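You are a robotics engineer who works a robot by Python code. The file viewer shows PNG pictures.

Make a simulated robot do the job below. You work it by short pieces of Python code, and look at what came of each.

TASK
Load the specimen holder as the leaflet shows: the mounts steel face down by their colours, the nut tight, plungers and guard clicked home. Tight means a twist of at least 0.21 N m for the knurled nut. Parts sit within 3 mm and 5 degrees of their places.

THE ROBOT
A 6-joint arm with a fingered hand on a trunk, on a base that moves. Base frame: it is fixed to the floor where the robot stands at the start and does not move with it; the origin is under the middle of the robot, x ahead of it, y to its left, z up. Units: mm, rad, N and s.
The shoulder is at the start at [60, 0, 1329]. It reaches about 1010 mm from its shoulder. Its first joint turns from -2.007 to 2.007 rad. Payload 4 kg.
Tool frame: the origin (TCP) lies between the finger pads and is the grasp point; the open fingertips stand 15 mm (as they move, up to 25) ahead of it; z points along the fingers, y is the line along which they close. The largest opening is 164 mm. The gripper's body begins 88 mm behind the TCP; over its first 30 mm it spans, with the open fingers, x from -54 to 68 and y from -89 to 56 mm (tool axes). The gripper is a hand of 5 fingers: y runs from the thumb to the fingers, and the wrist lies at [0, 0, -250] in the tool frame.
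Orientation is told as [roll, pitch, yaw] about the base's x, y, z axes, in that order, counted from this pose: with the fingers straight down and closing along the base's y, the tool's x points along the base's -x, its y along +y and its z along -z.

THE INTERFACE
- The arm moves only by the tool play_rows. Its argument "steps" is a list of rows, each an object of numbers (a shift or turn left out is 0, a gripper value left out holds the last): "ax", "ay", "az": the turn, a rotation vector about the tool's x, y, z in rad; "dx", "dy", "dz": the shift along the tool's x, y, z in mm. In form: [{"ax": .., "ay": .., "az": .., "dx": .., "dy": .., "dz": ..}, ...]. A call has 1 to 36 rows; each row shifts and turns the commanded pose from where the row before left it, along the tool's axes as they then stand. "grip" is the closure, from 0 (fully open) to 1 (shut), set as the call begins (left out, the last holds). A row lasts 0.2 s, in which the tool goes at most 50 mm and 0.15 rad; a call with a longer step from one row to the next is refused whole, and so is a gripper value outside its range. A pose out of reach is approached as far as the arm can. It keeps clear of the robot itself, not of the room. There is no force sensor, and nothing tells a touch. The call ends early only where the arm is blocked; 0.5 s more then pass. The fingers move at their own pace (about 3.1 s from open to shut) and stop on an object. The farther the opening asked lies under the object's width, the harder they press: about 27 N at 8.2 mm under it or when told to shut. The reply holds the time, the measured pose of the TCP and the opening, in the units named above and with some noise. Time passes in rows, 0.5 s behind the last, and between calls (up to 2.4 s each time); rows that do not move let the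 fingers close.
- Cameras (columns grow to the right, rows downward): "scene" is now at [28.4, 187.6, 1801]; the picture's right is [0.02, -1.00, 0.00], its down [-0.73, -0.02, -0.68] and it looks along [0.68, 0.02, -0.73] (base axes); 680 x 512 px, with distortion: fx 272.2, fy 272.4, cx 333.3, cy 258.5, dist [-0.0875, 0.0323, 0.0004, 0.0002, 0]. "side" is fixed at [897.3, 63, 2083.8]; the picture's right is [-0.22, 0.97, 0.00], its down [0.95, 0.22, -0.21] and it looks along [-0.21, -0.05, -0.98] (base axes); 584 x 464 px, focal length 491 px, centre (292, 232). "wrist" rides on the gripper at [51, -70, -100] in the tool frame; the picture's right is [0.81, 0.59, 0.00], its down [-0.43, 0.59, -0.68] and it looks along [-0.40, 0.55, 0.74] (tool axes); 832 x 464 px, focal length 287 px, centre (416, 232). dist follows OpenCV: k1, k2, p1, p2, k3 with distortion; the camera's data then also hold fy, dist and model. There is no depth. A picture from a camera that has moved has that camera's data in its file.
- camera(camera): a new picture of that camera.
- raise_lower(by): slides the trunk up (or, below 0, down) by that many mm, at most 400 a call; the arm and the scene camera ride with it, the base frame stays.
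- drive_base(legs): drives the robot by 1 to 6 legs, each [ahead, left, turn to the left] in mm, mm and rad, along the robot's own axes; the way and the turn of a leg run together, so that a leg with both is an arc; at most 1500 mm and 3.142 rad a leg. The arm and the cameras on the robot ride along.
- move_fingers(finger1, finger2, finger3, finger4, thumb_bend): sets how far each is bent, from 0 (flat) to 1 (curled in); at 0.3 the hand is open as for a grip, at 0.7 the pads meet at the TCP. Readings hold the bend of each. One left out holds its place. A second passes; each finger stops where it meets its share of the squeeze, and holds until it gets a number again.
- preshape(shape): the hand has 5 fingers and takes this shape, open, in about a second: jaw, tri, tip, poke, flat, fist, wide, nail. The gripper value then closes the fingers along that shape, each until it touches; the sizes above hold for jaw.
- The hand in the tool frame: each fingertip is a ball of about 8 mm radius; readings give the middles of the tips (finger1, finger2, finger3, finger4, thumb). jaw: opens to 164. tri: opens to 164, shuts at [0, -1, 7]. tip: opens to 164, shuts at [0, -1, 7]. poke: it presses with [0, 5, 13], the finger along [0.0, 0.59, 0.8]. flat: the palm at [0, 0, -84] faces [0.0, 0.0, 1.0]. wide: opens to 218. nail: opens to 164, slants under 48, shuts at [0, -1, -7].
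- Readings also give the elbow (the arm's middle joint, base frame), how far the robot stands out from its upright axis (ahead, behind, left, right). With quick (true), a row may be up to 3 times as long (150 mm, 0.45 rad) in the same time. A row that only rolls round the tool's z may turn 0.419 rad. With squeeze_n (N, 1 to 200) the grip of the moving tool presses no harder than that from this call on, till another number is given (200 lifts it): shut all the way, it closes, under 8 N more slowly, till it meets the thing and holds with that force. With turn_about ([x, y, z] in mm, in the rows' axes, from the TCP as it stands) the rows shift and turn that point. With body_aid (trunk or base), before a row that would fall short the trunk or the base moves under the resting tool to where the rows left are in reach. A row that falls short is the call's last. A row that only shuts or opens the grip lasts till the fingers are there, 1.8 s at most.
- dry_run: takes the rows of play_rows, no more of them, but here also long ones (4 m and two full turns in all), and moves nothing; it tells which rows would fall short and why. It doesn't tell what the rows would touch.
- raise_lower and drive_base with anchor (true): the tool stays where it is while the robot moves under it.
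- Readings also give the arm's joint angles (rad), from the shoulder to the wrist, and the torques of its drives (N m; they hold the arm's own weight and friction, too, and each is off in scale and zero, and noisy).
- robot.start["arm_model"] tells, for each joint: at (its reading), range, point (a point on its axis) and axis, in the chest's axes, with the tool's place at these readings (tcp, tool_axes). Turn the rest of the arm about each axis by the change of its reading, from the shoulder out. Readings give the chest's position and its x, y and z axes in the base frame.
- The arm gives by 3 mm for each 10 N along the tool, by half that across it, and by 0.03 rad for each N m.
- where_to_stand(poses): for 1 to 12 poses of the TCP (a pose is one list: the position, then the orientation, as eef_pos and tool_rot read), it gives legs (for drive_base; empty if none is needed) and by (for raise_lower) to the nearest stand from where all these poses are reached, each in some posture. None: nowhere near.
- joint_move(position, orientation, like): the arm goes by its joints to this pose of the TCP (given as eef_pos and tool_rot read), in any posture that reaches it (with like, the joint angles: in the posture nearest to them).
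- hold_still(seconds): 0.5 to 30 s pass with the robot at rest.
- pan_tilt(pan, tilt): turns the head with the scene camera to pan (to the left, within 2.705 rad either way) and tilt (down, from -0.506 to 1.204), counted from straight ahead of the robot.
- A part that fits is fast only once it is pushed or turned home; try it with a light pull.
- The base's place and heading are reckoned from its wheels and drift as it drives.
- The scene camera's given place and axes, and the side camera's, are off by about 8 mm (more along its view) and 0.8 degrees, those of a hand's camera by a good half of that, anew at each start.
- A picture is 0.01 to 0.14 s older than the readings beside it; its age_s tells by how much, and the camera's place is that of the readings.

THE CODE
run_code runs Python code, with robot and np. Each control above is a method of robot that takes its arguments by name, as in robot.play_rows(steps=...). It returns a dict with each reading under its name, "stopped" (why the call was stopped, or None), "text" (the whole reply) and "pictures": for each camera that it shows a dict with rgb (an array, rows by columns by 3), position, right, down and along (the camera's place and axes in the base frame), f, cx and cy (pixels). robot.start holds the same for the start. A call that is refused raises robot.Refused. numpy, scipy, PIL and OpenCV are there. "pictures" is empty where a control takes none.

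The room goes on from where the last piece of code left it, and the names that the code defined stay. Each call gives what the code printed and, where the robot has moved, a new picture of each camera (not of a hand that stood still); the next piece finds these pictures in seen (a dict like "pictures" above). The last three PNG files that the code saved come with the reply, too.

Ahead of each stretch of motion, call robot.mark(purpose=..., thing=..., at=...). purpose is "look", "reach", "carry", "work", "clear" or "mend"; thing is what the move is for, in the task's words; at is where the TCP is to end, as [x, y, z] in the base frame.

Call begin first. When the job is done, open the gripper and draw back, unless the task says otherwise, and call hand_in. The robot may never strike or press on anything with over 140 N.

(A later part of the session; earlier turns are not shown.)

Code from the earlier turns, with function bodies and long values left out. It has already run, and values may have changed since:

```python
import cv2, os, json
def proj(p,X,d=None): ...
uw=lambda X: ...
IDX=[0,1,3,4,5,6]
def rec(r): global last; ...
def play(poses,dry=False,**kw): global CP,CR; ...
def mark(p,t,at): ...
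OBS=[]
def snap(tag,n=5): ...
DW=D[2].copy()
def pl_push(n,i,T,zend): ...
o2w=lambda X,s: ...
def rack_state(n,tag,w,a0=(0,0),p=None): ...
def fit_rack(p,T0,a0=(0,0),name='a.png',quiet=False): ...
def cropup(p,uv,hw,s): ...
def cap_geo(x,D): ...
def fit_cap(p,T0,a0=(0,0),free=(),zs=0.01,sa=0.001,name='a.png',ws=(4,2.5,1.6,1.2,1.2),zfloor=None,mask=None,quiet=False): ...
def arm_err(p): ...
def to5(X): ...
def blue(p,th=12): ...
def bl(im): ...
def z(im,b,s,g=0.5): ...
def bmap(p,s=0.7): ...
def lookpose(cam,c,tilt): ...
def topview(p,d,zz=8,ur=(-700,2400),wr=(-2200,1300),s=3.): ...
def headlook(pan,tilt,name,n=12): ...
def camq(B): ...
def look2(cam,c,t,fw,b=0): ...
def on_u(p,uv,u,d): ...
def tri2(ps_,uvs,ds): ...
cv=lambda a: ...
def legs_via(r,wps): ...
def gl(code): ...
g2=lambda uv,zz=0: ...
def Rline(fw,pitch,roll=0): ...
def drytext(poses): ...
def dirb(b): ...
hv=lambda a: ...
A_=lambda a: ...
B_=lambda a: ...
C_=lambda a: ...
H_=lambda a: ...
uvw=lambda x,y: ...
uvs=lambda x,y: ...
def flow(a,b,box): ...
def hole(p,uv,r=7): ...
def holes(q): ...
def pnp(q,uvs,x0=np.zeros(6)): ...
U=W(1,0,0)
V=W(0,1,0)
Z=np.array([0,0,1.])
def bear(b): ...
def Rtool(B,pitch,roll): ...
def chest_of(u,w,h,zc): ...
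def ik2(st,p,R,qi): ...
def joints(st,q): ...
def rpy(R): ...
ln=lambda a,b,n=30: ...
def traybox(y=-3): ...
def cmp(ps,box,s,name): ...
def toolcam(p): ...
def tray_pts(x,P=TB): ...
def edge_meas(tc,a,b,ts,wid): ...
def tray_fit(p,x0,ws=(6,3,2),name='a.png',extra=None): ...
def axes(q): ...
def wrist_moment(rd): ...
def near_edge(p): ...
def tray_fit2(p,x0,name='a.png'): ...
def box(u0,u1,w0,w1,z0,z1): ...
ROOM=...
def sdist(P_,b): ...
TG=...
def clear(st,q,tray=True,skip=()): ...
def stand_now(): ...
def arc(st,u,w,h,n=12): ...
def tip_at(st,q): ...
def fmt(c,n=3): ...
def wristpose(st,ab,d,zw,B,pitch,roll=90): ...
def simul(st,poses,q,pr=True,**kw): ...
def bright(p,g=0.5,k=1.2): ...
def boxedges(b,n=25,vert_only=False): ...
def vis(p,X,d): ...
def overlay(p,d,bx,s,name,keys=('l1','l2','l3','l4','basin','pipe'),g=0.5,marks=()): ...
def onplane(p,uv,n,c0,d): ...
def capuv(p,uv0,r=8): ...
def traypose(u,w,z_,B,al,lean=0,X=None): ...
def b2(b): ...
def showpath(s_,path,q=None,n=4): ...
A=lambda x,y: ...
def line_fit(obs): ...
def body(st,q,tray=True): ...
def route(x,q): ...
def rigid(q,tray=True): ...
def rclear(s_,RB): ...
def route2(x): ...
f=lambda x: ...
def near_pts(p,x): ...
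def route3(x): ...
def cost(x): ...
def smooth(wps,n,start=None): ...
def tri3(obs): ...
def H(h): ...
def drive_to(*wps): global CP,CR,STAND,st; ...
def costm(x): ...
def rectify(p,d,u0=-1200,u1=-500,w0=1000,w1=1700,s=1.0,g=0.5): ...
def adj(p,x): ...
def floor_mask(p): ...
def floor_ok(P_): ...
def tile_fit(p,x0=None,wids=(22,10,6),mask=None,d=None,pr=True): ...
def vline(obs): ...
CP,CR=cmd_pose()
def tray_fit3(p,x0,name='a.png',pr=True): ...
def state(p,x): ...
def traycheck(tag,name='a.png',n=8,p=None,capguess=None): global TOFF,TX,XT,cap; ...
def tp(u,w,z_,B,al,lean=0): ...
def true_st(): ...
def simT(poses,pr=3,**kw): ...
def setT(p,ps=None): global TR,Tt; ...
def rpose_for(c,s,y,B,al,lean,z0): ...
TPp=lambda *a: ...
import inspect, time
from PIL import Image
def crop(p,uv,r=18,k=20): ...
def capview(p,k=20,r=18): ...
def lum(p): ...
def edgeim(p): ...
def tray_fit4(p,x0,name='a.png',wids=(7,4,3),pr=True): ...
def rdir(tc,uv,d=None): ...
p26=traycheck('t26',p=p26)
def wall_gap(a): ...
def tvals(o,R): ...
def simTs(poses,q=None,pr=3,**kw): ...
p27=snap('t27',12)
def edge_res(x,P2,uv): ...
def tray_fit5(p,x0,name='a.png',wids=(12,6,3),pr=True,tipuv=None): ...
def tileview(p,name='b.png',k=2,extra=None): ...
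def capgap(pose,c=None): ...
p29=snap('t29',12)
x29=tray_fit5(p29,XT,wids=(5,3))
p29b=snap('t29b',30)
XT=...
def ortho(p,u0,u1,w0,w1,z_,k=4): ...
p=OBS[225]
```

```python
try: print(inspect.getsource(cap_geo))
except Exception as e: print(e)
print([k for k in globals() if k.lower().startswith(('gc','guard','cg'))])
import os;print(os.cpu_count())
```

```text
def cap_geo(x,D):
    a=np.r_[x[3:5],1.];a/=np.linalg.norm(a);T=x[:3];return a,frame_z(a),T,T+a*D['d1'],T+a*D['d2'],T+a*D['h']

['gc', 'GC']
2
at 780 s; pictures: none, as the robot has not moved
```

```python
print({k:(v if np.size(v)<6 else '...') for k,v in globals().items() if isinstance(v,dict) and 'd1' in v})
from scipy.interpolate import PchipInterpolator
def Rtray(B,al,lam):
    "columns: l (across), y (thickness), s (from the far end to the hand), in u,w,z"
    B,al,lam=np.radians([B,al,lam]);f=np.array([np.cos(B)*np.cos(al),np.sin(B)*np.cos(al),-np.sin(al)]);r=np.array([np.sin(B),-np.cos(B),0]);up=np.cross(r,f)
    return np.c_[up*np.cos(lam)+r*np.sin(lam),r*np.cos(lam)-up*np.sin(lam),-f]
BOX=np.array([[[0,0,0],[229,8,417]],[[0,0,0],[229,13,5]],[[0,0,0],[5,13,417]],[[36,8,56],[190,24,82]],[[36,8,135],[190,24,161]]],float)
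def cr(a,b): return np.stack([a[...,1]*b[...,2]-a[...,2]*b[...,1],a[...,2]*b[...,0]-a[...,0]*b[...,2],a[...,0]*b[...,1]-a[...,1]*b[...,0]],-1)
def dt_(a,b): return (a*b).sum(-1)
def capsim(TP,TRm,sid,off,c0,ax0,muf,mut,rf,dt=4e-4,wall=-1134.,nb=3,rec=25,dts=0.01):
    "TP[k,S,3],TRm[k,S,3,3]: tray tip and axes each dts; sid: stroke of each case; off: its error"
    N=len(sid);r=8.95;h=6.3;mg=0.6;K=1.2e5;C=250.;x=np.c_[c0,np.full(N,r-9810/K/2)];a=np.c_[np.cos(np.radians(ax0)),np.sin(np.radians(ax0)),np.zeros(N)]
    v=np.zeros((N,3));w=np.zeros((N,3));Ia,It=0.55*r*r,0.28*r*r+h*h/3;lo=BOX[:nb,0]+mg;hi=BOX[:nb,1]-mg;pc=np.repeat(x[:,None],nb,1);out=[]
    nw=np.array([[0,0,1.],[0,0,1.],[1,0,0],[1,0,0]]);sg=np.array([1,-1,1,-1.])[None,:,None];d0=np.array([0,0,wall,wall]);mu=np.c_[muf,muf,muf,muf,np.repeat(mut[:,None],nb,1)]
    nsub=int(round(dts/dt))
    for k in range(len(TP)-1):
        P0=TP[k][sid]+off;dP=(TP[k+1]-TP[k])[sid]/dts;R0=TRm[k][sid];dR=(TRm[k+1]-TRm[k])[sid]/dts
        for j in range(nsub):
            P=P0+dP*(j*dt);R=R0+dR*(j*dt);A=a[:,None];X=x[:,None]
            rad=-nw+A*dt_(A,nw)[...,None];rad/=np.sqrt(dt_(rad,rad))[...,None]+1e-4
            ra=A*sg*h+rad*r;pen=d0-dt_(X+ra,nw)
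            for it in range(3):
                ql=np.minimum(np.maximum((pc-P[:,None])@R,lo),hi);qb=P[:,None]+ql@R.transpose(0,2,1)
                e=qb-X;t=dt_(e,A)[...,None];q=e-t*A;qn=np.sqrt(dt_(q,q))[...,None]+1e-9
                pc=X+A*np.clip(t,mg-h,h-mg)+q*np.minimum(1,(r-mg)/qn)
            e=pc-qb;dist=np.sqrt(dt_(e,e))+1e-9;nb_=e/dist[...,None]
            ra=np.concatenate([ra,pc-X-nb_*mg],1);n=np.concatenate([np.broadcast_to(nw,(N,4,3)),nb_],1);pen=np.concatenate([pen,2*mg-dist],1)
            vr=v[:,None]+cr(w[:,None],ra);vr[:,4:]-=dP[:,None]+ql@dR.transpose(0,2,1);vn=dt_(vr,n)
            Fn=np.where(pen>0,np.maximum(K*pen-C*vn,0),0);vt=vr-vn[...,None]*n;s=np.sqrt(dt_(vt,vt))+1e-9
            F=Fn[...,None]*n-vt*(np.minimum(mu*Fn,s*0.16/dt)/s)[...,None];T=cr(ra,F).sum(1)
            wa=dt_(w,a);T-=a*(np.sign(wa)*np.minimum(rf*(Fn[:,0]+Fn[:,1]),np.abs(wa)*Ia/dt*0.5))[:,None]
            v+=dt*F.sum(1);v[:,2]-=dt*9810
            T-=cr(w,a*((Ia-It)*wa)[:,None]);Ta=dt_(T,a)[:,None];w+=dt*(a*Ta/Ia+(T-a*Ta)/It)
            x+=dt*v;a+=dt*cr(w,a);a/=np.sqrt(dt_(a,a))[:,None]
        if k%rec==0 or k==len(TP)-2: out.append(np.c_[x,np.degrees(np.arctan2(a[:,1],a[:,0])),np.degrees(np.arcsin(a[:,2])),np.hypot(v[:,0],v[:,1])])
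    return np.array(out)
def low_tip(u,w,z0,B,al,lam):
    "underside corner for the tray's lowest corner at height z0"
    return (u,w,z0-13*min(Rtray(B,al,lam)[2,1],0),B,al,lam)
def stroke(ts,wps,T,dts=0.01):
    f=PchipInterpolator(ts,np.array(wps,float));t=np.minimum(np.arange(0,T,dts),ts[-1]);Y=f(t)
    Y=np.array([low_tip(*y) for y in Y]);return Y[:,:3],np.array([Rtray(*y[3:]) for y in Y])
t0=time.time();S_=[stroke([0,1,2],[(-1134,1372,0,157,9,32),(-1134,1390,0,157,9,32),(-1110,1430,0,157,9,32)],2.2)]
N=8;o=capsim(np.stack([s[0] for s in S_],1),np.stack([s[1] for s in S_],1),np.zeros(N,int),np.c_[np.arange(N)*1.,np.zeros(N),np.ones(N)],np.tile([-1125,1401.],(N,1)),np.full(N,90.),np.full(N,.4),np.full(N,.2),np.full(N,.1))
print(time.time()-t0);print(o[-1].round(1));print(o[:,0].round(1))
```

```text
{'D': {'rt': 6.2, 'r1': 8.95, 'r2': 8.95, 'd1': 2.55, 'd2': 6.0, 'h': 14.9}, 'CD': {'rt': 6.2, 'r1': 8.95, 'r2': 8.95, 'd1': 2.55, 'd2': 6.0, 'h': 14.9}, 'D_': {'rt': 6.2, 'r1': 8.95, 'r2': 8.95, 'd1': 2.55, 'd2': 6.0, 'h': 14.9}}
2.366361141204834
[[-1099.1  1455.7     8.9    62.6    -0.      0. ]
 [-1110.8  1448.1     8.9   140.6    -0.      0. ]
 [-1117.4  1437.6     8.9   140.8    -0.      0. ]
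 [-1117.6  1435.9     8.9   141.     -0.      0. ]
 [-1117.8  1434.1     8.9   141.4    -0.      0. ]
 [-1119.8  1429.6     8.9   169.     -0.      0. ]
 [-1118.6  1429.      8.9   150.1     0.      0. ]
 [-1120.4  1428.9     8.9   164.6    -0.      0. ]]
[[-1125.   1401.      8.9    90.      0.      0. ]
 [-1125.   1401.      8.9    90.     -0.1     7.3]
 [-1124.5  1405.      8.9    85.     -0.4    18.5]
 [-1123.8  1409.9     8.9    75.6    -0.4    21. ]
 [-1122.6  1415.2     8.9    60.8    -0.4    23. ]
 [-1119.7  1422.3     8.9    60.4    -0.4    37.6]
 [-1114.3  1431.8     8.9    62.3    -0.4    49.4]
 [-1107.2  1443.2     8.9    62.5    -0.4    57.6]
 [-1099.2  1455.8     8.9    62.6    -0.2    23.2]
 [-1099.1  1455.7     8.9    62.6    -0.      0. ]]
at 780 s; pictures: none, as the robot has not moved
```

```python
XT=(XT+x29)/2
TG0=TG.copy();print(TG.shape,TG[:,1].min(),TG[:,1].max())
setT(p29b,[p26,p27,p29]);ts=true_st();qn=np.array(last['joint angles']);print(np.round(ts,1))
def feas(s_,a,q=None):
    q,e=ik2(s_,*traypose(*a),qn if q is None else q);c=[c for c in clear(s_,q) if not(c[1]=='tray' and c[2]=='wallu')]
    return '%s e%.0f %s'%(np.degrees(q[IDX]).round(0).astype(int),e,fmt(c,3))
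for s_ in (ts,(-150,637,148.5,471.5),(-182,661,148.5,471.5)):
    print(np.round(s_))
    for B,al,lam in ((153,16,44),(153,8,30),(157,9,32),(160,8,30),(163,7,28),(157,8,45),(150,8,50)):
        print('  ',(B,al,lam),feas(s_,low_tip(-1134,1392,0,B,al,lam)))
```

```text
(409, 3) 5.0 16.0
[-118.5  618.2  148.6  471.5]
[-119.  618.  149.  472.]
   (153, 16, 44) [ 18  99  24 -23 -35 155] e0 tray-l4 30 fore0-rear 56 fore-rear 60
   (153, 8, 30) [ 18 111  12 -24 -44 143] e8 fore0-rear 57 fore-rear 60 base-lefth 66
   (157, 9, 32) [ 21 110  12 -33 -43 153] e21 fore0-l1 48 fore-l1 52 tray-l4 60
   (160, 8, 30) [ 22 110  12 -38 -45 156] e36 fore0-l1 35 fore-l1 38 tray-l4 61
   (163, 7, 28) [ 24 109  12 -43 -47 157] e53 fore0-l1 24 fore-l1 26 tray-l4 62
   (157, 8, 45) [ 21 111  12 -29 -41 162] e28 tray-l4 23 fore0-l1 46 fore-l1 48
   (150, 8, 50) [ 16 112  12 -11 -41 152] e3 tray-l4 24 fore0-rear 45 fore-rear 47
[-150.  637.  148.  472.]
   (153, 16, 44) [ 19  88  47 -20 -46 149] e0 tray-l4 30 fore0-rear 51 elbow-rear 52
   (153, 8, 30) [ 19  98  39 -21 -58 138] e0 fore0-rear 52 base-rearh 56 elbow-rear 58
   (157, 9, 32) [ 22 103  27 -31 -53 149] e0 fore0-l1 49 tray-l4 55 fore-l1 56
   (160, 8, 30) [ 24 111  12 -40 -50 156] e10 fore0-l1 35 fore-l1 39 tray-l4 54
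   (163, 7, 28) [ 26 111  12 -44 -52 158] e27 fore0-l1 23 fore-l1 27 tray-l4 55
   (157, 8, 45) [ 23 112  12 -30 -46 163] e1 tray-l4 15 fore0-l1 46 fore-l1 50
   (150, 8, 50) [ 17  97  42 -10 -56 149] e0 tray-l4 24 fore0-rear 39 fore-rear 49
[-182.  661.  148.  472.]
   (153, 16, 44) [ 20  81  62 -19 -54 147] e0 base-rearh 23 elbow-basin 23 tray-l4 30
   (153, 8, 30) [ 20  91  56 -20 -67 134] e0 base-rearh 23 elbow-rear 38 base-left 41
   (157, 9, 32) [ 23  93  49 -29 -63 142] e0 base-rearh 23 base-left 41 elbow-l1 45
   (160, 8, 30) [ 25  98  39 -35 -63 147] e0 base-rearh 23 elbow-l1 35 fore0-l1 39
   (163, 7, 28) [ 27 110  17 -44 -58 155] e0 base-rearh 23 fore0-l1 26 fore-l1 40
   (157, 8, 45) [ 24  96  45 -26 -61 154] e0 tray-l4 14 base-rearh 23 base-left 41
   (150, 8, 50) [ 18  91  58 -10 -65 148] e0 base-rearh 23 tray-l4 24 elbow-rear 26
at 780 s; pictures: none, as the robot has not moved
```

```python
rng=np.random.default_rng(1)
def scen(n,rng,cw=1401.):
    ax=rng.uniform(74,100,n);sup=8.95*np.abs(np.sin(np.radians(ax)))+6.3*np.abs(np.cos(np.radians(ax)))
    c0=np.c_[-1134+sup+rng.uniform(0,1,n)**2*4,cw+rng.uniform(-4,4,n)]
    off=np.c_[rng.uniform(0,1.2,n),np.zeros(n),rng.uniform(0,2,n)]
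    return off,c0,ax,rng.uniform(.2,.8,n),rng.uniform(.15,.35,n),rng.uniform(.05,.2,n)
def batch(strokes,sc,**kw):
    S=len(strokes);n=len(sc[0]);T=max(len(s[0]) for s in strokes)
    pad=lambda a:np.concatenate([a,np.repeat(a[-1:],T-len(a),0)])
    o=capsim(np.stack([pad(s[0]) for s in strokes],1),np.stack([pad(s[1]) for s in strokes],1),np.repeat(np.arange(S),n),*[np.concatenate([a]*S) for a in sc],**kw)
    return o.reshape(len(o),S,n,-1)
def l4gap(P,R):
    pts=np.array([[229,y,s] for y in(0,13) for s in range(0,418,20)]+[[l,y,0] for y in(0,13) for l in range(100,229,20)]+[[190,24,s] for s in(56,82,135,161)],float)
    Q=P[::10,None]+pts@R[::10].transpose(0,2,1);return sdist(Q.reshape(-1,3),ROOM['l4']).min()
def lam_min(B,al): return np.degrees(np.arctan(np.sin(np.radians(al))*abs(np.cos(np.radians(B)))/np.sin(np.radians(B))))
sc=scen(24,rng);cases=[]
for B,al,lam in ((153,16,44),(157,9,32),(160,8,30),(163,7,28),(157,8,45),(150,8,50),(160,7,22),(163,7,38)):
    for D in (22,40):
        cases.append(((B,al,lam,D),stroke([0,(18+D)/30],[(-1134,1370,0,B,al,lam),(-1134,1388+D,0,B,al,lam)],(18+D)/30+1)))
t0=time.time();o=batch([c[1] for c in cases],sc);print(time.time()-t0)
for c,f in zip(cases,o[-1]): print(c[0],'l4 %.0f'%l4gap(*c[1]),'u',np.percentile(f[:,0],[10,25,50,90]).round(0),'w %.0f'%np.median(f[:,1]),'axis',np.percentile(f[:,3]%180,[10,50,75,90]).round(0))
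```

```text
17.580877780914307
(153, 16, 44, 22) l4 15 u [-1124. -1122. -1116. -1113.] w 1436 axis [ 16.  51.  94. 102.]
(153, 16, 44, 40) l4 2 u [-1124. -1120. -1114. -1112.] w 1446 axis [  7.  40.  94. 102.]
(157, 9, 32, 22) l4 37 u [-1118. -1117. -1116. -1100.] w 1430 axis [16. 38. 81. 98.]
(157, 9, 32, 40) l4 21 u [-1116. -1116. -1113. -1099.] w 1445 axis [ 7. 54. 67. 82.]
(160, 8, 30, 22) l4 33 u [-1118. -1117. -1117. -1106.] w 1430 axis [ 12.  35. 117. 128.]
(160, 8, 30, 40) l4 17 u [-1117. -1117. -1115. -1103.] w 1445 axis [11. 65. 70. 70.]
(163, 7, 28, 22) l4 29 u [-1119. -1118. -1117. -1112.] w 1431 axis [ 15.  47.  77. 146.]
(163, 7, 28, 40) l4 13 u [-1119. -1118. -1116. -1109.] w 1447 axis [13. 58. 74. 76.]
(157, 8, 45, 22) l4 3 u [-1122. -1119. -1116. -1113.] w 1436 axis [ 17.  55.  73. 137.]
(157, 8, 45, 40) l4 -12 u [-1117. -1115. -1114. -1108.] w 1446 axis [ 8. 17. 52. 87.]
(150, 8, 50, 22) l4 10 u [-1125. -1124. -1124. -1115.] w 1441 axis [ 85. 153. 155. 170.]
(150, 8, 50, 40) l4 -2 u [-1124. -1124. -1123. -1108.] w 1458 axis [ 65. 153. 156. 172.]
(160, 7, 22, 22) l4 60 u [-1122. -1120. -1118. -1116.] w 1429 axis [42. 51. 61. 67.]
(160, 7, 22, 40) l4 44 u [-1122. -1119. -1116. -1113.] w 1445 axis [41. 59. 65. 67.]
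(163, 7, 38, 22) l4 1 u [-1117. -1117. -1117. -1101.] w 1430 axis [  5.  16.  78. 172.]
(163, 7, 38, 40) l4 -13 u [-1117. -1117. -1116. -1100.] w 1448 axis [  3.   7.  86. 171.]
at 780 s; pictures: none, as the robot has not moved
```

```python
names='B0 al0 dl0 D1 D2 d2 B2 al2 lam2 D3 d3 z0'.split()
LO=np.array([156,7,2,8,15,20,148,7,15,30,-40,0.]);HI=np.array([163,12,14,35,70,80,162,24,50,90,60,6.])
def mk(x,v=55.,tail=0.5,w0=1388.):
    B0,al0,dl0,D1,D2,d2,B2,al2,lam2,D3,d3,z0=x;l0=lam_min(B0,al0)+dl0
    e=lambda a:np.array([np.cos(np.radians(a)),np.sin(np.radians(a))])
    P0=np.array([-1134,w0-16]);P1=np.array([-1134,w0+D1]);P2=P1+D2*e(d2);P3=P2+D3*e(d3)
    ts_=np.cumsum([0,(16+D1)/40,D2/v,D3/v])
    wps=[(*P0,z0,B0,al0,l0),(*P1,z0,B0,al0,l0),(*P2,0,B2,al2,lam2),(*P3,0,B2,al2,lam2)]
    return stroke(ts_,wps,ts_[-1]+tail),ts_,wps
def pen(s):
    P,R=s;up=(P+R[:,:,0]*229)[:,0].min();return 3*max(0,8-l4gap(P,R))+3*max(0,-1134-up)
def score(f): return (np.minimum(f[...,0],-1020)+1125-0.25*np.clip(f[...,1]-1400,0,None)).mean(-1)
def cem(mu,sd,mk,pen,score,sc,n=28,el=7,**kw):
    X=np.clip(mu+sd*rng.standard_normal((n*12,len(mu))),LO,HI);X[0]=mu;S_=[];K_=[]
    for x in X:
        s=mk(x)[0];p_=pen(s)
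        if p_<6 or not K_: S_.append(s);K_.append((x,p_))
        if len(K_)==n: break
    X=np.array([k[0] for k in K_]);o=batch(S_,sc,**kw);sc_=score(o[-1])-np.array([k[1] for k in K_]);i=np.argsort(-sc_)[:el]
    print('mean-case %.1f best'%sc_[0],sc_[i].round(0),X[i[0]].round(0));HIST.extend(zip(sc_,X))
    return X[i].mean(0),0.6*X[i].std(0)+0.45*sd
HIST=[];mu=np.array([160,7,4,20,40,55,154,14,32,55,25,0.]);sd=(HI-LO)/4
t0=time.time()
for it in range(3):
    mu,sd=cem(mu,sd,mk,pen,score,scen(14,rng));print(dict(zip(names,mu.round(1))),round(time.time()-t0))
```

```text
mean-case -15.9 best [48. 46. 45. 43. 42. 41. 40.] [160.   7.   7.  21.  35.  30. 149.  10.  36.  37. -27.   0.]
{'B0': np.float64(160.9), 'al0': np.float64(7.5), 'dl0': np.float64(5.2), 'D1': np.float64(18.1), 'D2': np.float64(35.1), 'd2': np.float64(55.3), 'B2': np.float64(151.9), 'al2': np.float64(13.0), 'lam2': np.float64(27.6), 'D3': np.float64(48.4), 'd3': np.float64(-3.4), 'z0': np.float64(0.4)} 28
mean-case 31.5 best [40. 39. 38. 32. 32. 31. 30.] [161.   7.   2.  23.  51.  58. 154.   7.  17.  50.   1.   0.]
{'B0': np.float64(160.5), 'al0': np.float64(7.5), 'dl0': np.float64(4.5), 'D1': np.float64(18.8), 'D2': np.float64(38.0), 'd2': np.float64(49.5), 'B2': np.float64(151.2), 'al2': np.float64(10.8), 'lam2': np.float64(23.8), 'D3': np.float64(50.4), 'd3': np.float64(5.7), 'z0': np.float64(0.4)} 51
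mean-case 44.0 best [57. 53. 46. 46. 44. 43. 42.] [162.   7.   4.   9.  61.  54. 151.  11.  15.  61.  14.   1.]
{'B0': np.float64(161.3), 'al0': np.float64(7.5), 'dl0': np.float64(4.7), 'D1': np.float64(19.1), 'D2': np.float64(43.3), 'd2': np.float64(45.8), 'B2': np.float64(151.7), 'al2': np.float64(14.3), 'lam2': np.float64(21.1), 'D3': np.float64(55.7), 'd3': np.float64(5.8), 'z0': np.float64(1.0)} 72
at 780 s; pictures: none, as the robot has not moved
```

```python
LO=np.array([156,6.5,2,4,15,20,146,7,5,30,-40,0.]);HI=np.array([163,12,14,35,80,80,162,26,50,130,60,6.])
sd=np.maximum(sd,(HI-LO)/9);t0=time.time()
for it in range(5):
    mu,sd=cem(mu,sd,mk,pen,score,scen(16,rng));print(mu.round(1),round(time.time()-t0))
```

```text
mean-case 33.4 best [63. 60. 49. 49. 47. 47. 45.] [160.   7.   4.  22.  58.  37. 151.  11.  17.  63.  -9.   2.]
[160.9   7.4   4.4  19.8  43.   42.5 150.4  11.8  19.5  57.2   9.9   1.3] 26
mean-case 56.4 best [58. 56. 54. 51. 50. 49. 48.] [160.   7.   3.  22.  48.  33. 149.  11.  17.  56.  10.   1.]
[161.5   7.8   3.2  22.   43.7  39.8 149.9  12.7  18.4  60.7   8.3   1.3] 51
mean-case 40.9 best [69. 69. 65. 63. 55. 50. 50.] [160.   8.   3.  22.  47.  47. 150.  14.  18.  62.  25.   2.]
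[161.    8.    3.1  21.8  41.9  45.6 149.6  12.2  20.4  63.3  16.    1.3] 75
mean-case 63.1 best [77. 70. 68. 63. 63. 60. 60.] [162.   8.   2.  22.  38.  49. 148.  13.  17.  76.  18.   2.]
[160.3   8.    2.9  23.5  38.   46.9 149.4  11.6  18.2  70.1  19.2   1.4] 102
mean-case 65.6 best [69. 67. 66. 65. 65. 63. 62.] [161.   7.   2.  29.  46.  42. 149.  13.  16.  77.  21.   1.]
[160.7   7.9   2.8  25.3  40.2  46.3 149.1  11.9  16.9  72.1  20.5   1.4] 131
at 780 s; pictures: none, as the robot has not moved
```

```python
def report(f,tag=''): print(tag,'u',np.percentile(f[:,0],[5,15,30,50,90]).round(0),'w',np.percentile(f[:,1],[5,50,95]).round(0),'axis',np.percentile(f[:,3]%180,[5,25,50,75,95]).round(0),'v %.0f'%f[:,5].max())
sc=scen(60,rng);C_=[]
xb=np.array([160.5,7.5,2.5,25,40,46,149,12,17,70,20,1.])
for ch in ({},{'d3':0},{'d3':-15},{'d3':35},{'B2':153},{'lam2':25},{'lam2':10,'al2':8},{'al2':20,'lam2':25}):
    x=xb.copy()
    for k,v in ch.items(): x[names.index(k)]=v
    C_.append((ch,mk(x,tail=1.2)[0]))
o=batch([c[1] for c in C_],sc,nb=4)
for c,f in zip(C_,o[-1]): report(f,str(c[0])+' l4 %.0f'%l4gap(*c[1]))
print(o[:,0,0].round(0))
```

```text
{} l4 21 u [-1105. -1049. -1036. -1029. -1019.] w [1466. 1485. 1489.] axis [ 39.  50.  70.  95. 154.] v 4
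{'d3': 0} l4 39 u [-1107. -1089. -1067. -1060. -1013.] w [1448. 1464. 1471.] axis [ 43.  76.  85. 139. 156.] v 6
{'d3': -15} l4 52 u [-1107. -1085. -1069. -1063. -1028.] w [1425. 1460. 1464.] axis [ 46.  66.  76. 129. 151.] v 28
{'d3': 35} l4 14 u [-1101. -1036. -1032. -1031. -1025.] w [1471. 1497. 1500.] axis [ 28.  39.  44.  61. 157.] v 12
{'B2': 153} l4 12 u [-1108. -1072. -1043. -1037. -1020.] w [1468. 1486. 1489.] axis [ 44.  62.  89. 128. 161.] v 7
{'lam2': 25} l4 -4 u [-1109. -1097. -1036. -1022. -1018.] w [1462. 1481. 1486.] axis [ 17.  23.  38. 110. 164.] v 4
{'lam2': 10, 'al2': 8} l4 44 u [-1108. -1083. -1058. -1047. -1022.] w [1459. 1483. 1487.] axis [ 52.  88. 100. 143. 154.] v 8
{'al2': 20, 'lam2': 25} l4 -2 u [-1110. -1100. -1063. -1023. -1020.] w [1462. 1482. 1488.] axis [ 17.  27.  47.  95. 161.] v 21
[[-1122.  1399.     9.    89.     0.     0.]
 [-1122.  1404.    10.    35.    -8.    45.]
 [-1121.  1412.    11.    66.   -25.    38.]
 [-1120.  1421.    11.    66.   -26.    36.]
 [-1120.  1431.    11.    66.   -25.    37.]
 [-1116.  1442.    11.    66.   -24.    52.]
 [-1106.  1452.    10.    65.   -18.    65.]
 [-1092.  1459.    10.    56.   -17.    49.]
 [-1081.  1466.    10.    59.   -17.    49.]
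 [-1069.  1471.    10.    57.   -17.    54.]
 [-1056.  1476.    10.    56.   -17.    60.]
 [-1042.  1480.    10.    54.   -16.    55.]
 [-1028.  1483.    10.    59.   -17.    54.]
 [-1024.  1481.    10.    48.    -8.     2.]
 [-1023.  1481.     9.    43.    -0.     0.]
 [-1023.  1481.     9.    43.    -0.     0.]
 [-1023.  1481.     9.    43.    -0.     0.]
 [-1023.  1481.     9.    43.    -0.     0.]]
at 780 s; pictures: none, as the robot has not moved
```

```python
sc=scen(60,rng);C_=[];xb=np.array([160.5,7.5,2.5,25,40,50,149,12,17,60,28,1.])
for ch in ({},{'B0':163,'al0':7},{'B0':158},{'D1':12},{'D1':38},{'z0':0},{'z0':4},{'dl0':7},{'al0':6.5,'dl0':1},{'d2':62},{'B0':163,'al0':6.5,'dl0':2,'d2':60,'D1':18},{'B0':165,'al0':6,'dl0':2,'d2':62,'D1':15}):
    x=xb.copy()
    for k,v in ch.items(): x[names.index(k)]=v
    C_.append((ch,mk(x,tail=.6)[0]))
o=batch([c[1] for c in C_],sc)
for c,f in zip(C_,o[-1]): report(f,str(c[0])+' ok %.2f l4 %.0f'%((f[:,0]>-1065).mean(),l4gap(*c[1])))
bad=(o[-1][:,:,0]<-1065).mean(0)
for i in np.argsort(-bad)[:10]: print(bad[i].round(2),sc[0][i].round(1),sc[1][i].round(1),[round(a[i],2) for a in sc[2:]])
```

```text
{} ok 0.88 l4 24 u [-1085. -1043. -1040. -1039. -1035.] w [1479. 1488. 1492.] axis [ 33.  38.  47.  57. 149.] v 4
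{'B0': 163, 'al0': 7} ok 0.88 l4 24 u [-1094. -1051. -1040. -1039. -1035.] w [1473. 1489. 1494.] axis [ 28.  39.  46.  56. 153.] v 6
{'B0': 158} ok 0.83 l4 24 u [-1101. -1067. -1041. -1038. -1035.] w [1470. 1488. 1492.] axis [ 28.  38.  47.  58. 142.] v 1
{'D1': 12} ok 0.78 l4 35 u [-1110. -1077. -1050. -1041. -1035.] w [1452. 1477. 1481.] axis [ 33.  47.  56.  93. 151.] v 5
{'D1': 38} ok 0.88 l4 12 u [-1080. -1053. -1038. -1037. -1029.] w [1489. 1500. 1505.] axis [ 25.  39.  46.  64. 157.] v 37
{'z0': 0} ok 0.77 l4 24 u [-1108. -1101. -1043. -1040. -1035.] w [1463. 1488. 1492.] axis [ 26.  38.  55.  84. 154.] v 7
{'z0': 4} ok 0.80 l4 24 u [-1105. -1082. -1043. -1039. -1036.] w [1467. 1488. 1493.] axis [ 33.  38.  52. 121. 155.] v 8
{'dl0': 7} ok 0.88 l4 24 u [-1105. -1051. -1041. -1039. -1036.] w [1470. 1489. 1493.] axis [ 20.  37.  54.  87. 148.] v 5
{'al0': 6.5, 'dl0': 1} ok 0.85 l4 24 u [-1108. -1058. -1041. -1039. -1036.] w [1462. 1488. 1492.] axis [ 34.  39.  47.  57. 152.] v 19
{'d2': 62} ok 0.95 l4 23 u [-1065. -1051. -1046. -1045. -1042.] w [1486. 1493. 1499.] axis [ 33.  38.  47.  58. 153.] v 6
{'B0': 163, 'al0': 6.5, 'dl0': 2, 'd2': 60, 'D1': 18} ok 0.92 l4 29 u [-1081. -1050. -1045. -1044. -1041.] w [1475. 1486. 1490.] axis [ 34.  39.  47.  58. 151.] v 6
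{'B0': 165, 'al0': 6, 'dl0': 2, 'd2': 62, 'D1': 15} ok 0.87 l4 32 u [-1105. -1059. -1047. -1046. -1042.] w [1467. 1484. 1487.] axis [ 35.  41.  49.  59. 160.] v 0
0.75 [0.9 0.  1.6] [-1124.3  1401.1] [np.float64(96.36), np.float64(0.49), np.float64(0.22), np.float64(0.2)]
0.67 [0.5 0.  0.7] [-1124.5  1403.2] [np.float64(95.42), np.float64(0.42), np.float64(0.19), np.float64(0.12)]
0.42 [1.  0.  0.2] [-1121.2  1403. ] [np.float64(99.71), np.float64(0.78), np.float64(0.32), np.float64(0.18)]
0.42 [0.7 0.  1. ] [-1123.8  1402.2] [np.float64(76.73), np.float64(0.63), np.float64(0.31), np.float64(0.19)]
0.42 [0.1 0.  1.1] [-1122.9  1402.7] [np.float64(92.31), np.float64(0.47), np.float64(0.17), np.float64(0.13)]
0.42 [0.6 0.  1.8] [-1123.7  1400.6] [np.float64(79.26), np.float64(0.44), np.float64(0.24), np.float64(0.13)]
0.42 [1. 0. 2.] [-1123.6  1402.9] [np.float64(79.56), np.float64(0.6), np.float64(0.2), np.float64(0.16)]
0.42 [0.1 0.  1.1] [-1120.9  1403.2] [np.float64(77.49), np.float64(0.55), np.float64(0.2), np.float64(0.08)]
0.42 [0.4 0.  0.6] [-1123.3  1398.9] [np.float64(84.73), np.float64(0.66), np.float64(0.19), np.float64(0.15)]
0.42 [1.2 0.  0.6] [-1124.   1400.7] [np.float64(88.84), np.float64(0.44), np.float64(0.23), np.float64(0.15)]
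at 780 s; pictures: none, as the robot has not moved
```

```python
xb=np.array([161,7.5,3,24,42,60,149,12,17,75,30,1.]);s,ts_,wps=mk(xb,tail=.8);print(np.round(wps,1),ts_)
o=batch([s],scen(200,rng));report(o[-1][0]);print((o[-1][0][:,0]<-1065).mean())
f=PchipInterpolator(ts_,np.array(wps,float));keys=[low_tip(*f(t)) for t in np.linspace(0,ts_[-1],7)]
def stand_score(s_,keys,pr=False,q0=None):
    q=qn if q0 is None else q0;worst=(1e9,)
    for a in keys:
        q,e=ik2(s_,*traypose(*a),q);c=[(d-(18 if k=='base' else 0),k,m) for d,k,m in clear(s_,q) if not(k=='tray' and m in('wallu','l4'))];c.sort()
        c0=min(c[0],(60-30*e,'ik',''),((np.degrees(q[3])-14)*2,'j4',''),((80-abs(np.degrees(q[5])))*5,'j6',''),((172-abs(np.degrees(q[6])))*5,'j7',''))
        if pr: print(np.round(a),np.degrees(q[IDX]).round(0),'e%.0f'%e,fmt(c))
        worst=min(worst,c0)
    return worst
R_=[]
for u_ in(-190,-175,-160,-145):
    for w_ in(625,645,665):
        for h in(140,149,158):
            R_.append((stand_score((u_,w_,h,471.5),keys),u_,w_,h))
R_.sort(key=lambda r:-r[0][0]);[print(r) for r in R_[:8]]
```

```text
[[-1134.   1372.      1.    161.      7.5    23.8]
 [-1134.   1412.      1.    161.      7.5    23.8]
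 [-1113.   1448.4     0.    149.     12.     17. ]
 [-1048.   1485.9     0.    149.     12.     17. ]] [0.   1.   1.76 3.13]
 u [-1090. -1048. -1032. -1031. -1019.] w [1482. 1502. 1505.] axis [ 34.  40.  48.  62. 154.] v 29
0.125
((10.096233893001582, 'elbow', 'basin'), -175, 665, 140)
((np.float64(8.205558298426446), 'j4', ''), -175, 665, 149)
((-2.924157510964619, 'base', 'rearh'), -190, 665, 140)
((-2.924157510964619, 'base', 'rearh'), -190, 665, 149)
((-2.924157510964619, 'base', 'rearh'), -190, 665, 158)
((np.float64(-717.3994868367229), 'ik', ''), -175, 625, 149)
((np.float64(-755.4760604696695), 'ik', ''), -145, 645, 149)
((np.float64(-762.0436172834804), 'ik', ''), -190, 625, 158)
at 780 s; pictures: none, as the robot has not moved
```

```python
stand_score((-178,662,145,471.5),keys,True)
for B0,al0,B2,al2,D3 in ((160,7.5,149,12,70),(159,7.5,150,11,65),(160,8.5,151,10,65)):
    x=xb.copy();x[[0,1,6,7,9]]=B0,al0,B2,al2,D3;s,ts_,wps=mk(x);f=PchipInterpolator(ts_,np.array(wps,float));kk=[low_tip(*f(t)) for t in np.linspace(0,ts_[-1],7)]
    R_=[(stand_score((u_,w_,h,471.5),kk),u_,w_,h) for u_ in(-182,-172,-162) for w_ in(645,655,665,675) for h in(135,149)]
    R_.sort(key=lambda r:-r[0][0]);print((B0,al0,B2,al2,D3));[print('  ',r) for r in R_[:3]]
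```

```text
[-1134.  1372.     6.   161.     8.    24.] [ 21.  95.  45. -36. -67. 139.] e0 base-rearh 9 base-left 22 base-lefth 31
[-1134.  1392.     6.   161.     8.    24.] [ 22.  99.  36. -38. -63. 143.] e0 base-rearh 9 base-left 22 base-lefth 31
[-1134.  1414.     6.   161.     8.    24.] [ 23. 108.  20. -42. -57. 149.] e0 base-rearh 9 base-left 22 fore0-l1 28
[-1120.  1440.     4.   151.    11.    18.] [ 17.  88.  54. -24. -61. 126.] e0 base-rearh 9 base-left 22 base-lefth 31
[-1101.  1460.     4.   149.    12.    17.] [ 18.  86.  56. -23. -61. 124.] e0 base-rearh 9 base-left 22 base-lefth 31
[-1077.  1475.     4.   149.    12.    17.] [ 20.  86.  57. -26. -62. 125.] e0 base-rearh 9 base-left 22 elbow-basin 24
[-1048.  1486.     4.   149.    12.    17.] [ 23.  85.  59. -29. -64. 126.] e0 base-rearh 9 elbow-basin 14 elbow-l1 16
(160, 7.5, 149, 12, 70)
   ((15.071839939916458, 'base', 'rearh'), -172, 665, 149)
   ((np.float64(15.061208758185543), 'j4', ''), -172, 655, 135)
   ((11.657720455343153, 'elbow', 'l1'), -162, 665, 135)
(159, 7.5, 150, 11, 65)
   ((17.370657510686456, 'elbow', 'l1'), -162, 665, 149)
   ((15.423490697403565, 'base', 'rearh'), -172, 655, 135)
   ((15.423490697403565, 'base', 'rearh'), -172, 655, 149)
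(160, 8.5, 151, 10, 65)
   ((13.246021100044892, 'elbow', 'l1'), -172, 665, 149)
   ((11.993746455151928, 'fore0', 'l1'), -172, 655, 135)
   ((11.938234009108541, 'fore0', 'l1'), -162, 665, 149)
at 780 s; pictures: none, as the robot has not moved
```

```python
print(tvals(TR@CP+Tt,TR@CR).round(1))
m4=smooth([tp(-1012,1362,22,153.5,13,33),tp(-1038,1308,26,159.5,8,24)],12);q=simTs(m4)
RB=rigid(q);print([rclear(s_,RB) for s_ in arc(ts,ts[0]-52,ts[1]+44,ts[2],5)])
print(tip_at((ts[0]-52,ts[1]+44,ts[2],ts[3]),q))
```

```text
[-1008.4  1383.      8.8   151.7    15.     37.2]
0 [-1008.  1382.    10.] [ 25.  80.  67. -24. -61. 142.]  tray-l4 6 fore0-l1 11 fore-l1 15
3 [-1011.  1366.    20.] [ 25.  79.  70. -26. -64. 140.]  fore0-l1 12 fore-l1 14 tray-l4 29
6 [-1022.  1338.    28.] [ 25.  80.  69. -29. -70. 136.]  fore0-l1 12 fore-l1 15 tray-pipe 44
9 [-1035.  1314.    27.] [ 25.  83.  67. -33. -73. 134.]  fore0-l1 13 fore-l1 16 elbow-basin 51
11 [-1038.  1308.    26.] [ 25.  84.  66. -33. -74. 133.]  fore0-l1 14 fore-l1 16 elbow-basin 53
worst (6.29547317883768, 'tray', 'l4')
[(np.float64(15.286954324908194), np.str_('fore0'), 'l1'), (np.float64(19.176984533271963), np.str_('fore0'), 'l1'), (np.float64(22.803440406610193), np.str_('fore0'), 'l1'), (np.float64(22.73991211482962), np.str_('elbow'), 'basin'), (np.float64(16.11999541633297), np.str_('elbow'), 'basin')]
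[-1090.  1352.    26.]
at 780 s; pictures: none, as the robot has not moved
```

```python
m4=smooth([tp(-1014,1362,22,153.5,13,33),tp(-1045,1310,26,159.5,8,24)],12)
mark('mend','guard cap',m4[-1][0])
play(m4)
drive_to((-174,657.5,148.6))
p30=snap('t30',16);x30=tray_fit5(p30,XT,wids=(10,5,3));XT=x30;p30['XT']=XT;x=tile_fit(p30)
print(tvals(*state(p30,x)).round(1), wrist_moment(p30['read'])[1],np.degrees(last['joint angles']).round(0))
cap=np.array([-1122,1401.]);tileview(p30)
```

```text
t 782.9 cmd [-1212.17   776.74   177.05] err [ 0.67 -1.54 -0.15] rot err mrad [ 0.85 -3.97  2.55] w 5.8
stand [-175.3  660.6  148.7  472.4] t 784.0
t30 262 cam in cmd [  52.32  -71.2  -101.68] rot [-0.92 -1.68 -1.45]
tray in hand [-7.7 -1.8  5.3] [ -4.44 -18.4   -3.67] n [16 30 27  0] res 0.2 tip [-218.1   32.1  284.3] [316.4 175.9]
t30 tiles 16 shift uwz [2.5 6.7 0.7] rot mrad [-0.8  1.6  0.7] res 0.12
[-1093.   1357.7    19.5   159.7     9.2    23.4] 3.74 [ 25.  85.   0.  65. -33. -73. 134.]
at 784 s; pictures: scene, wrist, side, a.png, b.png
```

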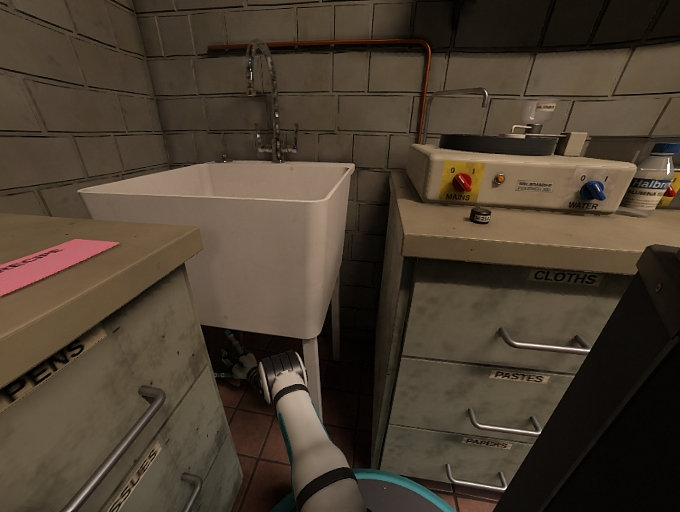

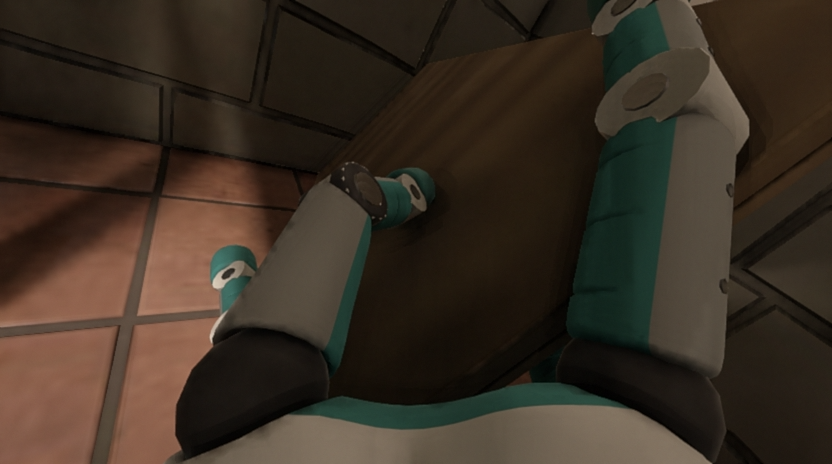

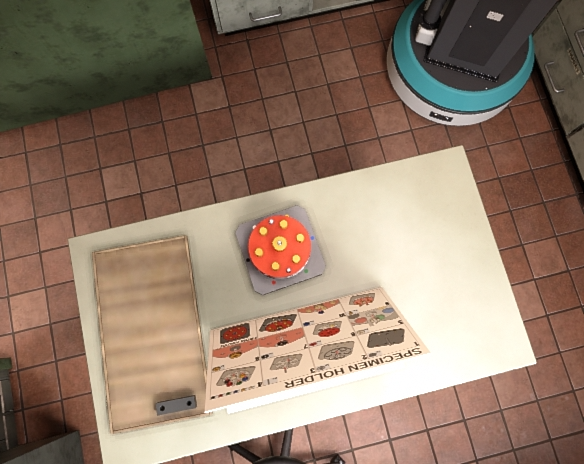

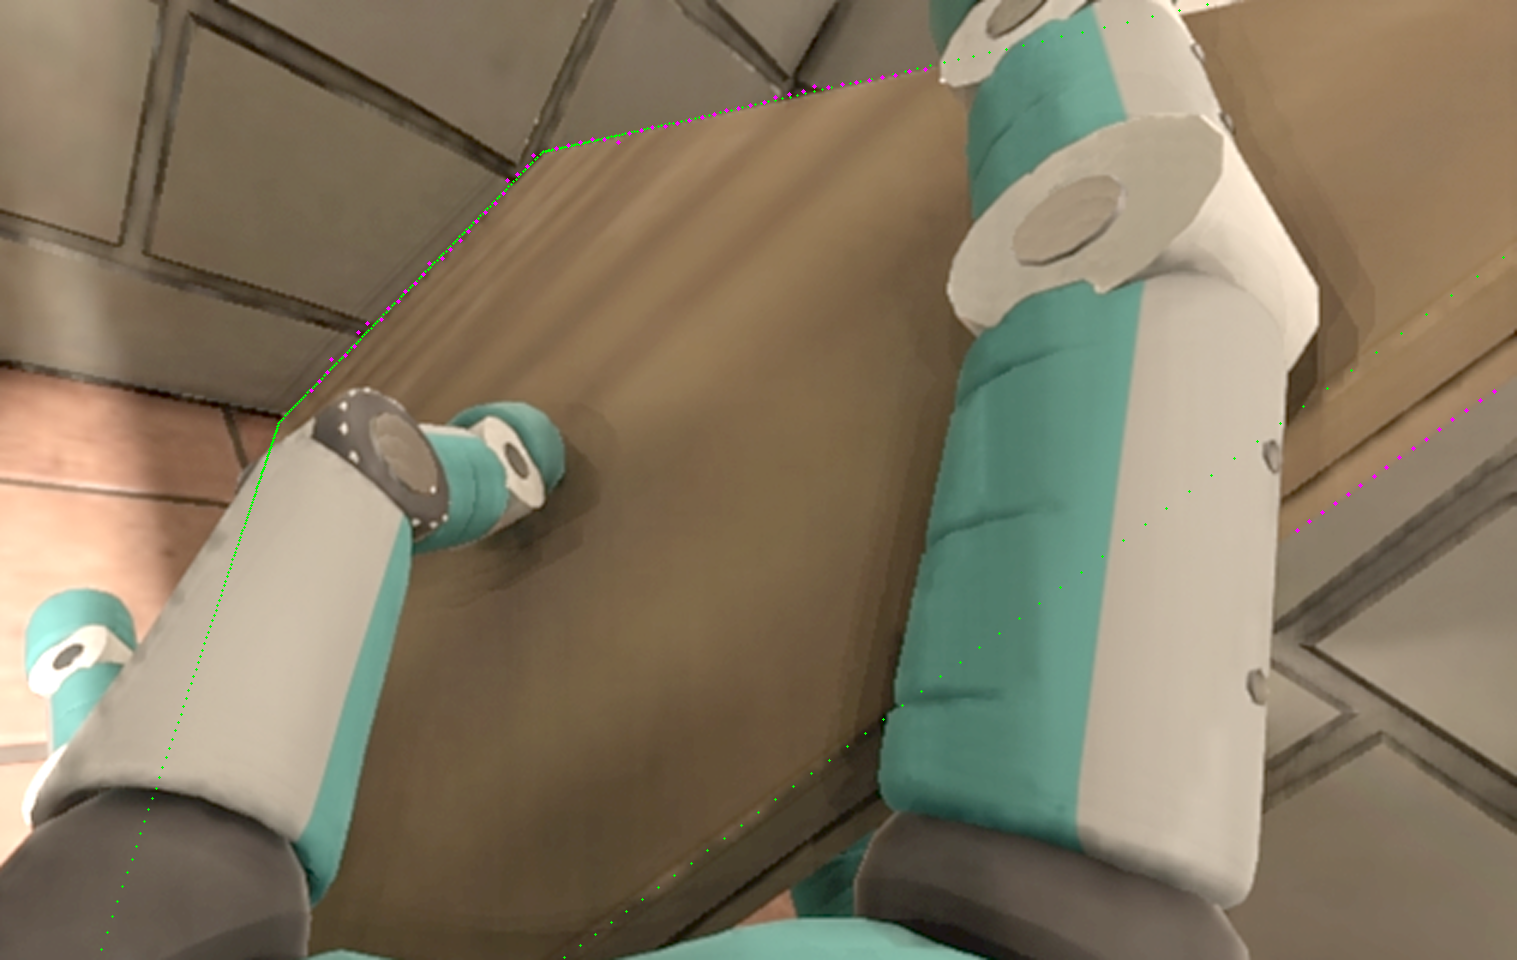

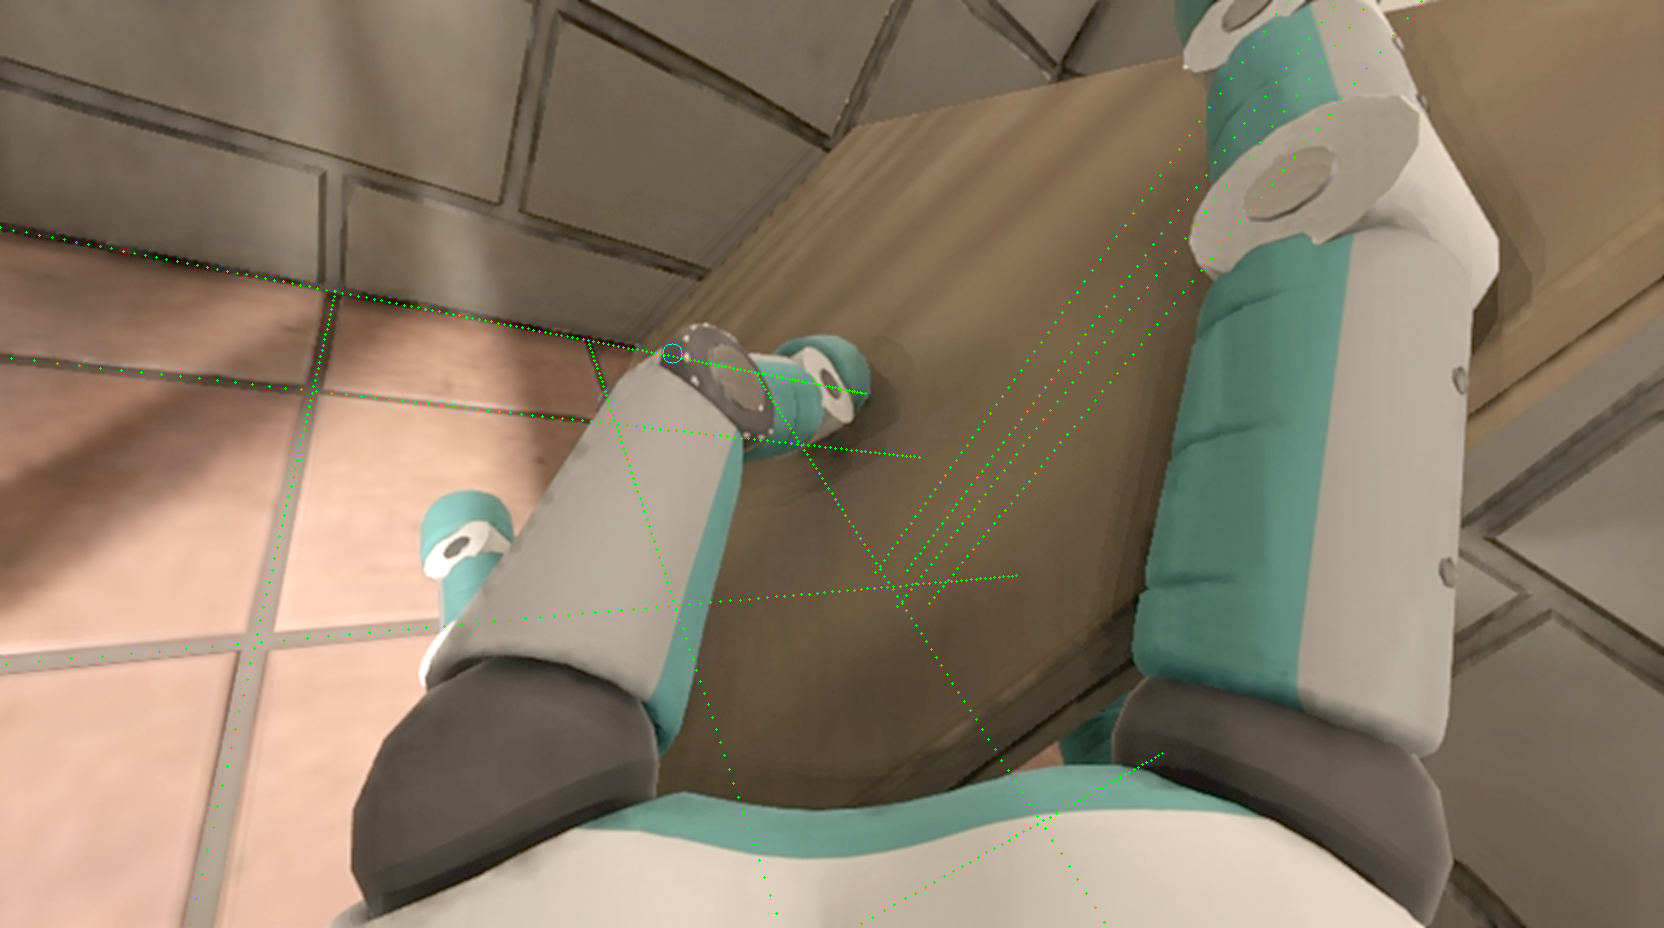

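```python
setT(p30,[p26,p29,p30]);ts=true_st();print(np.round(ts,1),lam_min(160,7.5))
a=low_tip(-1137,1358,12,160,7.5,27);print(a)
m5=smooth([tp(*a)],8);q=simTs(m5)
mark('mend','guard cap',m5[-1][0])
play(m5)
def look(tag,n=16,wids=(6,4,3),upd=True,tipuv=None):
    global XT
    p=snap(tag,n);x_=tray_fit5(p,XT,wids=wids,tipuv=tipuv);XTp=XT;XT=x_;p['XT']=x_;x=tile_fit(p);v=tvals(*state(p,x));p['tv']=v
    print('tip',v.round(1),'lowest %.1f'%(v[2]+13*min(0,Rtray(*v[3:])[2,1])),'moment',wrist_moment(p['read'])[1],np.degrees(last['joint angles']).round(0),np.round(last['joint torques'],1))
    if not upd: XT=XTp
    return p
p31=look('t31',upd=False);print(np.round(p30['read']['joint torques'],1));tileview(p31)
```

```text
[-171.4  666.9  148.7  472.4] 19.728735552145235
(-1137, 1358, np.float64(17.851385125030923), 160, 7.5, 27)
0 [-1095.  1358.    19.] [ 25.  85.  64. -33. -73. 134.]  elbow-basin 16 elbow-l1 24 upper-basin 31
3 [-1115.  1358.    19.] [ 24.  88.  59. -32. -71. 136.]  tray-wallu 13 elbow-l1 32 base-rearh 33
6 [-1135.  1358.    18.] [ 22.  92.  53. -30. -69. 138.]  tray-wallu -7 base-rearh 33 base-left 35
7 [-1137.  1358.    18.] [ 22.  92.  52. -30. -69. 138.]  tray-wallu -8 base-rearh 33 base-left 35
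worst (-8.698774616134642, 'tray', 'wallu')
t 786.0 cmd [-1314.57   785.49   162.62] err [8.27 6.71 1.58] rot err mrad [  5.33 -18.89   0.17] w 6.2
t31 263 cam in cmd [  58.3   -67.35 -106.9 ] rot [ -9.3  -20.05  -4.96]
tray in hand [-6.6 -1.7  4.7] [ -4.79 -19.34  -3.51] n [16 31 24  0] res 0.16 tip [-221.3   33.6  280. ] [315.1 179.1]
t31 tiles 15 shift uwz [3.7 6.4 0.9] rot mrad [-0.8  1.7  1.8] res 0.28
tip [-1120.9  1357.2     7.2   160.3     9.6    27. ] lowest 1.4 moment 1.29 [ 23.  90.   0.  54. -31. -69. 138.] [-10.  -31.9   0.8 -14.5  -0.5  -1.5   0.3]
[  1.2 -33.3   1.2 -11.5   1.1  -3.5   0.2]
at 786 s; pictures: scene, wrist, side, a.png, b.png
```

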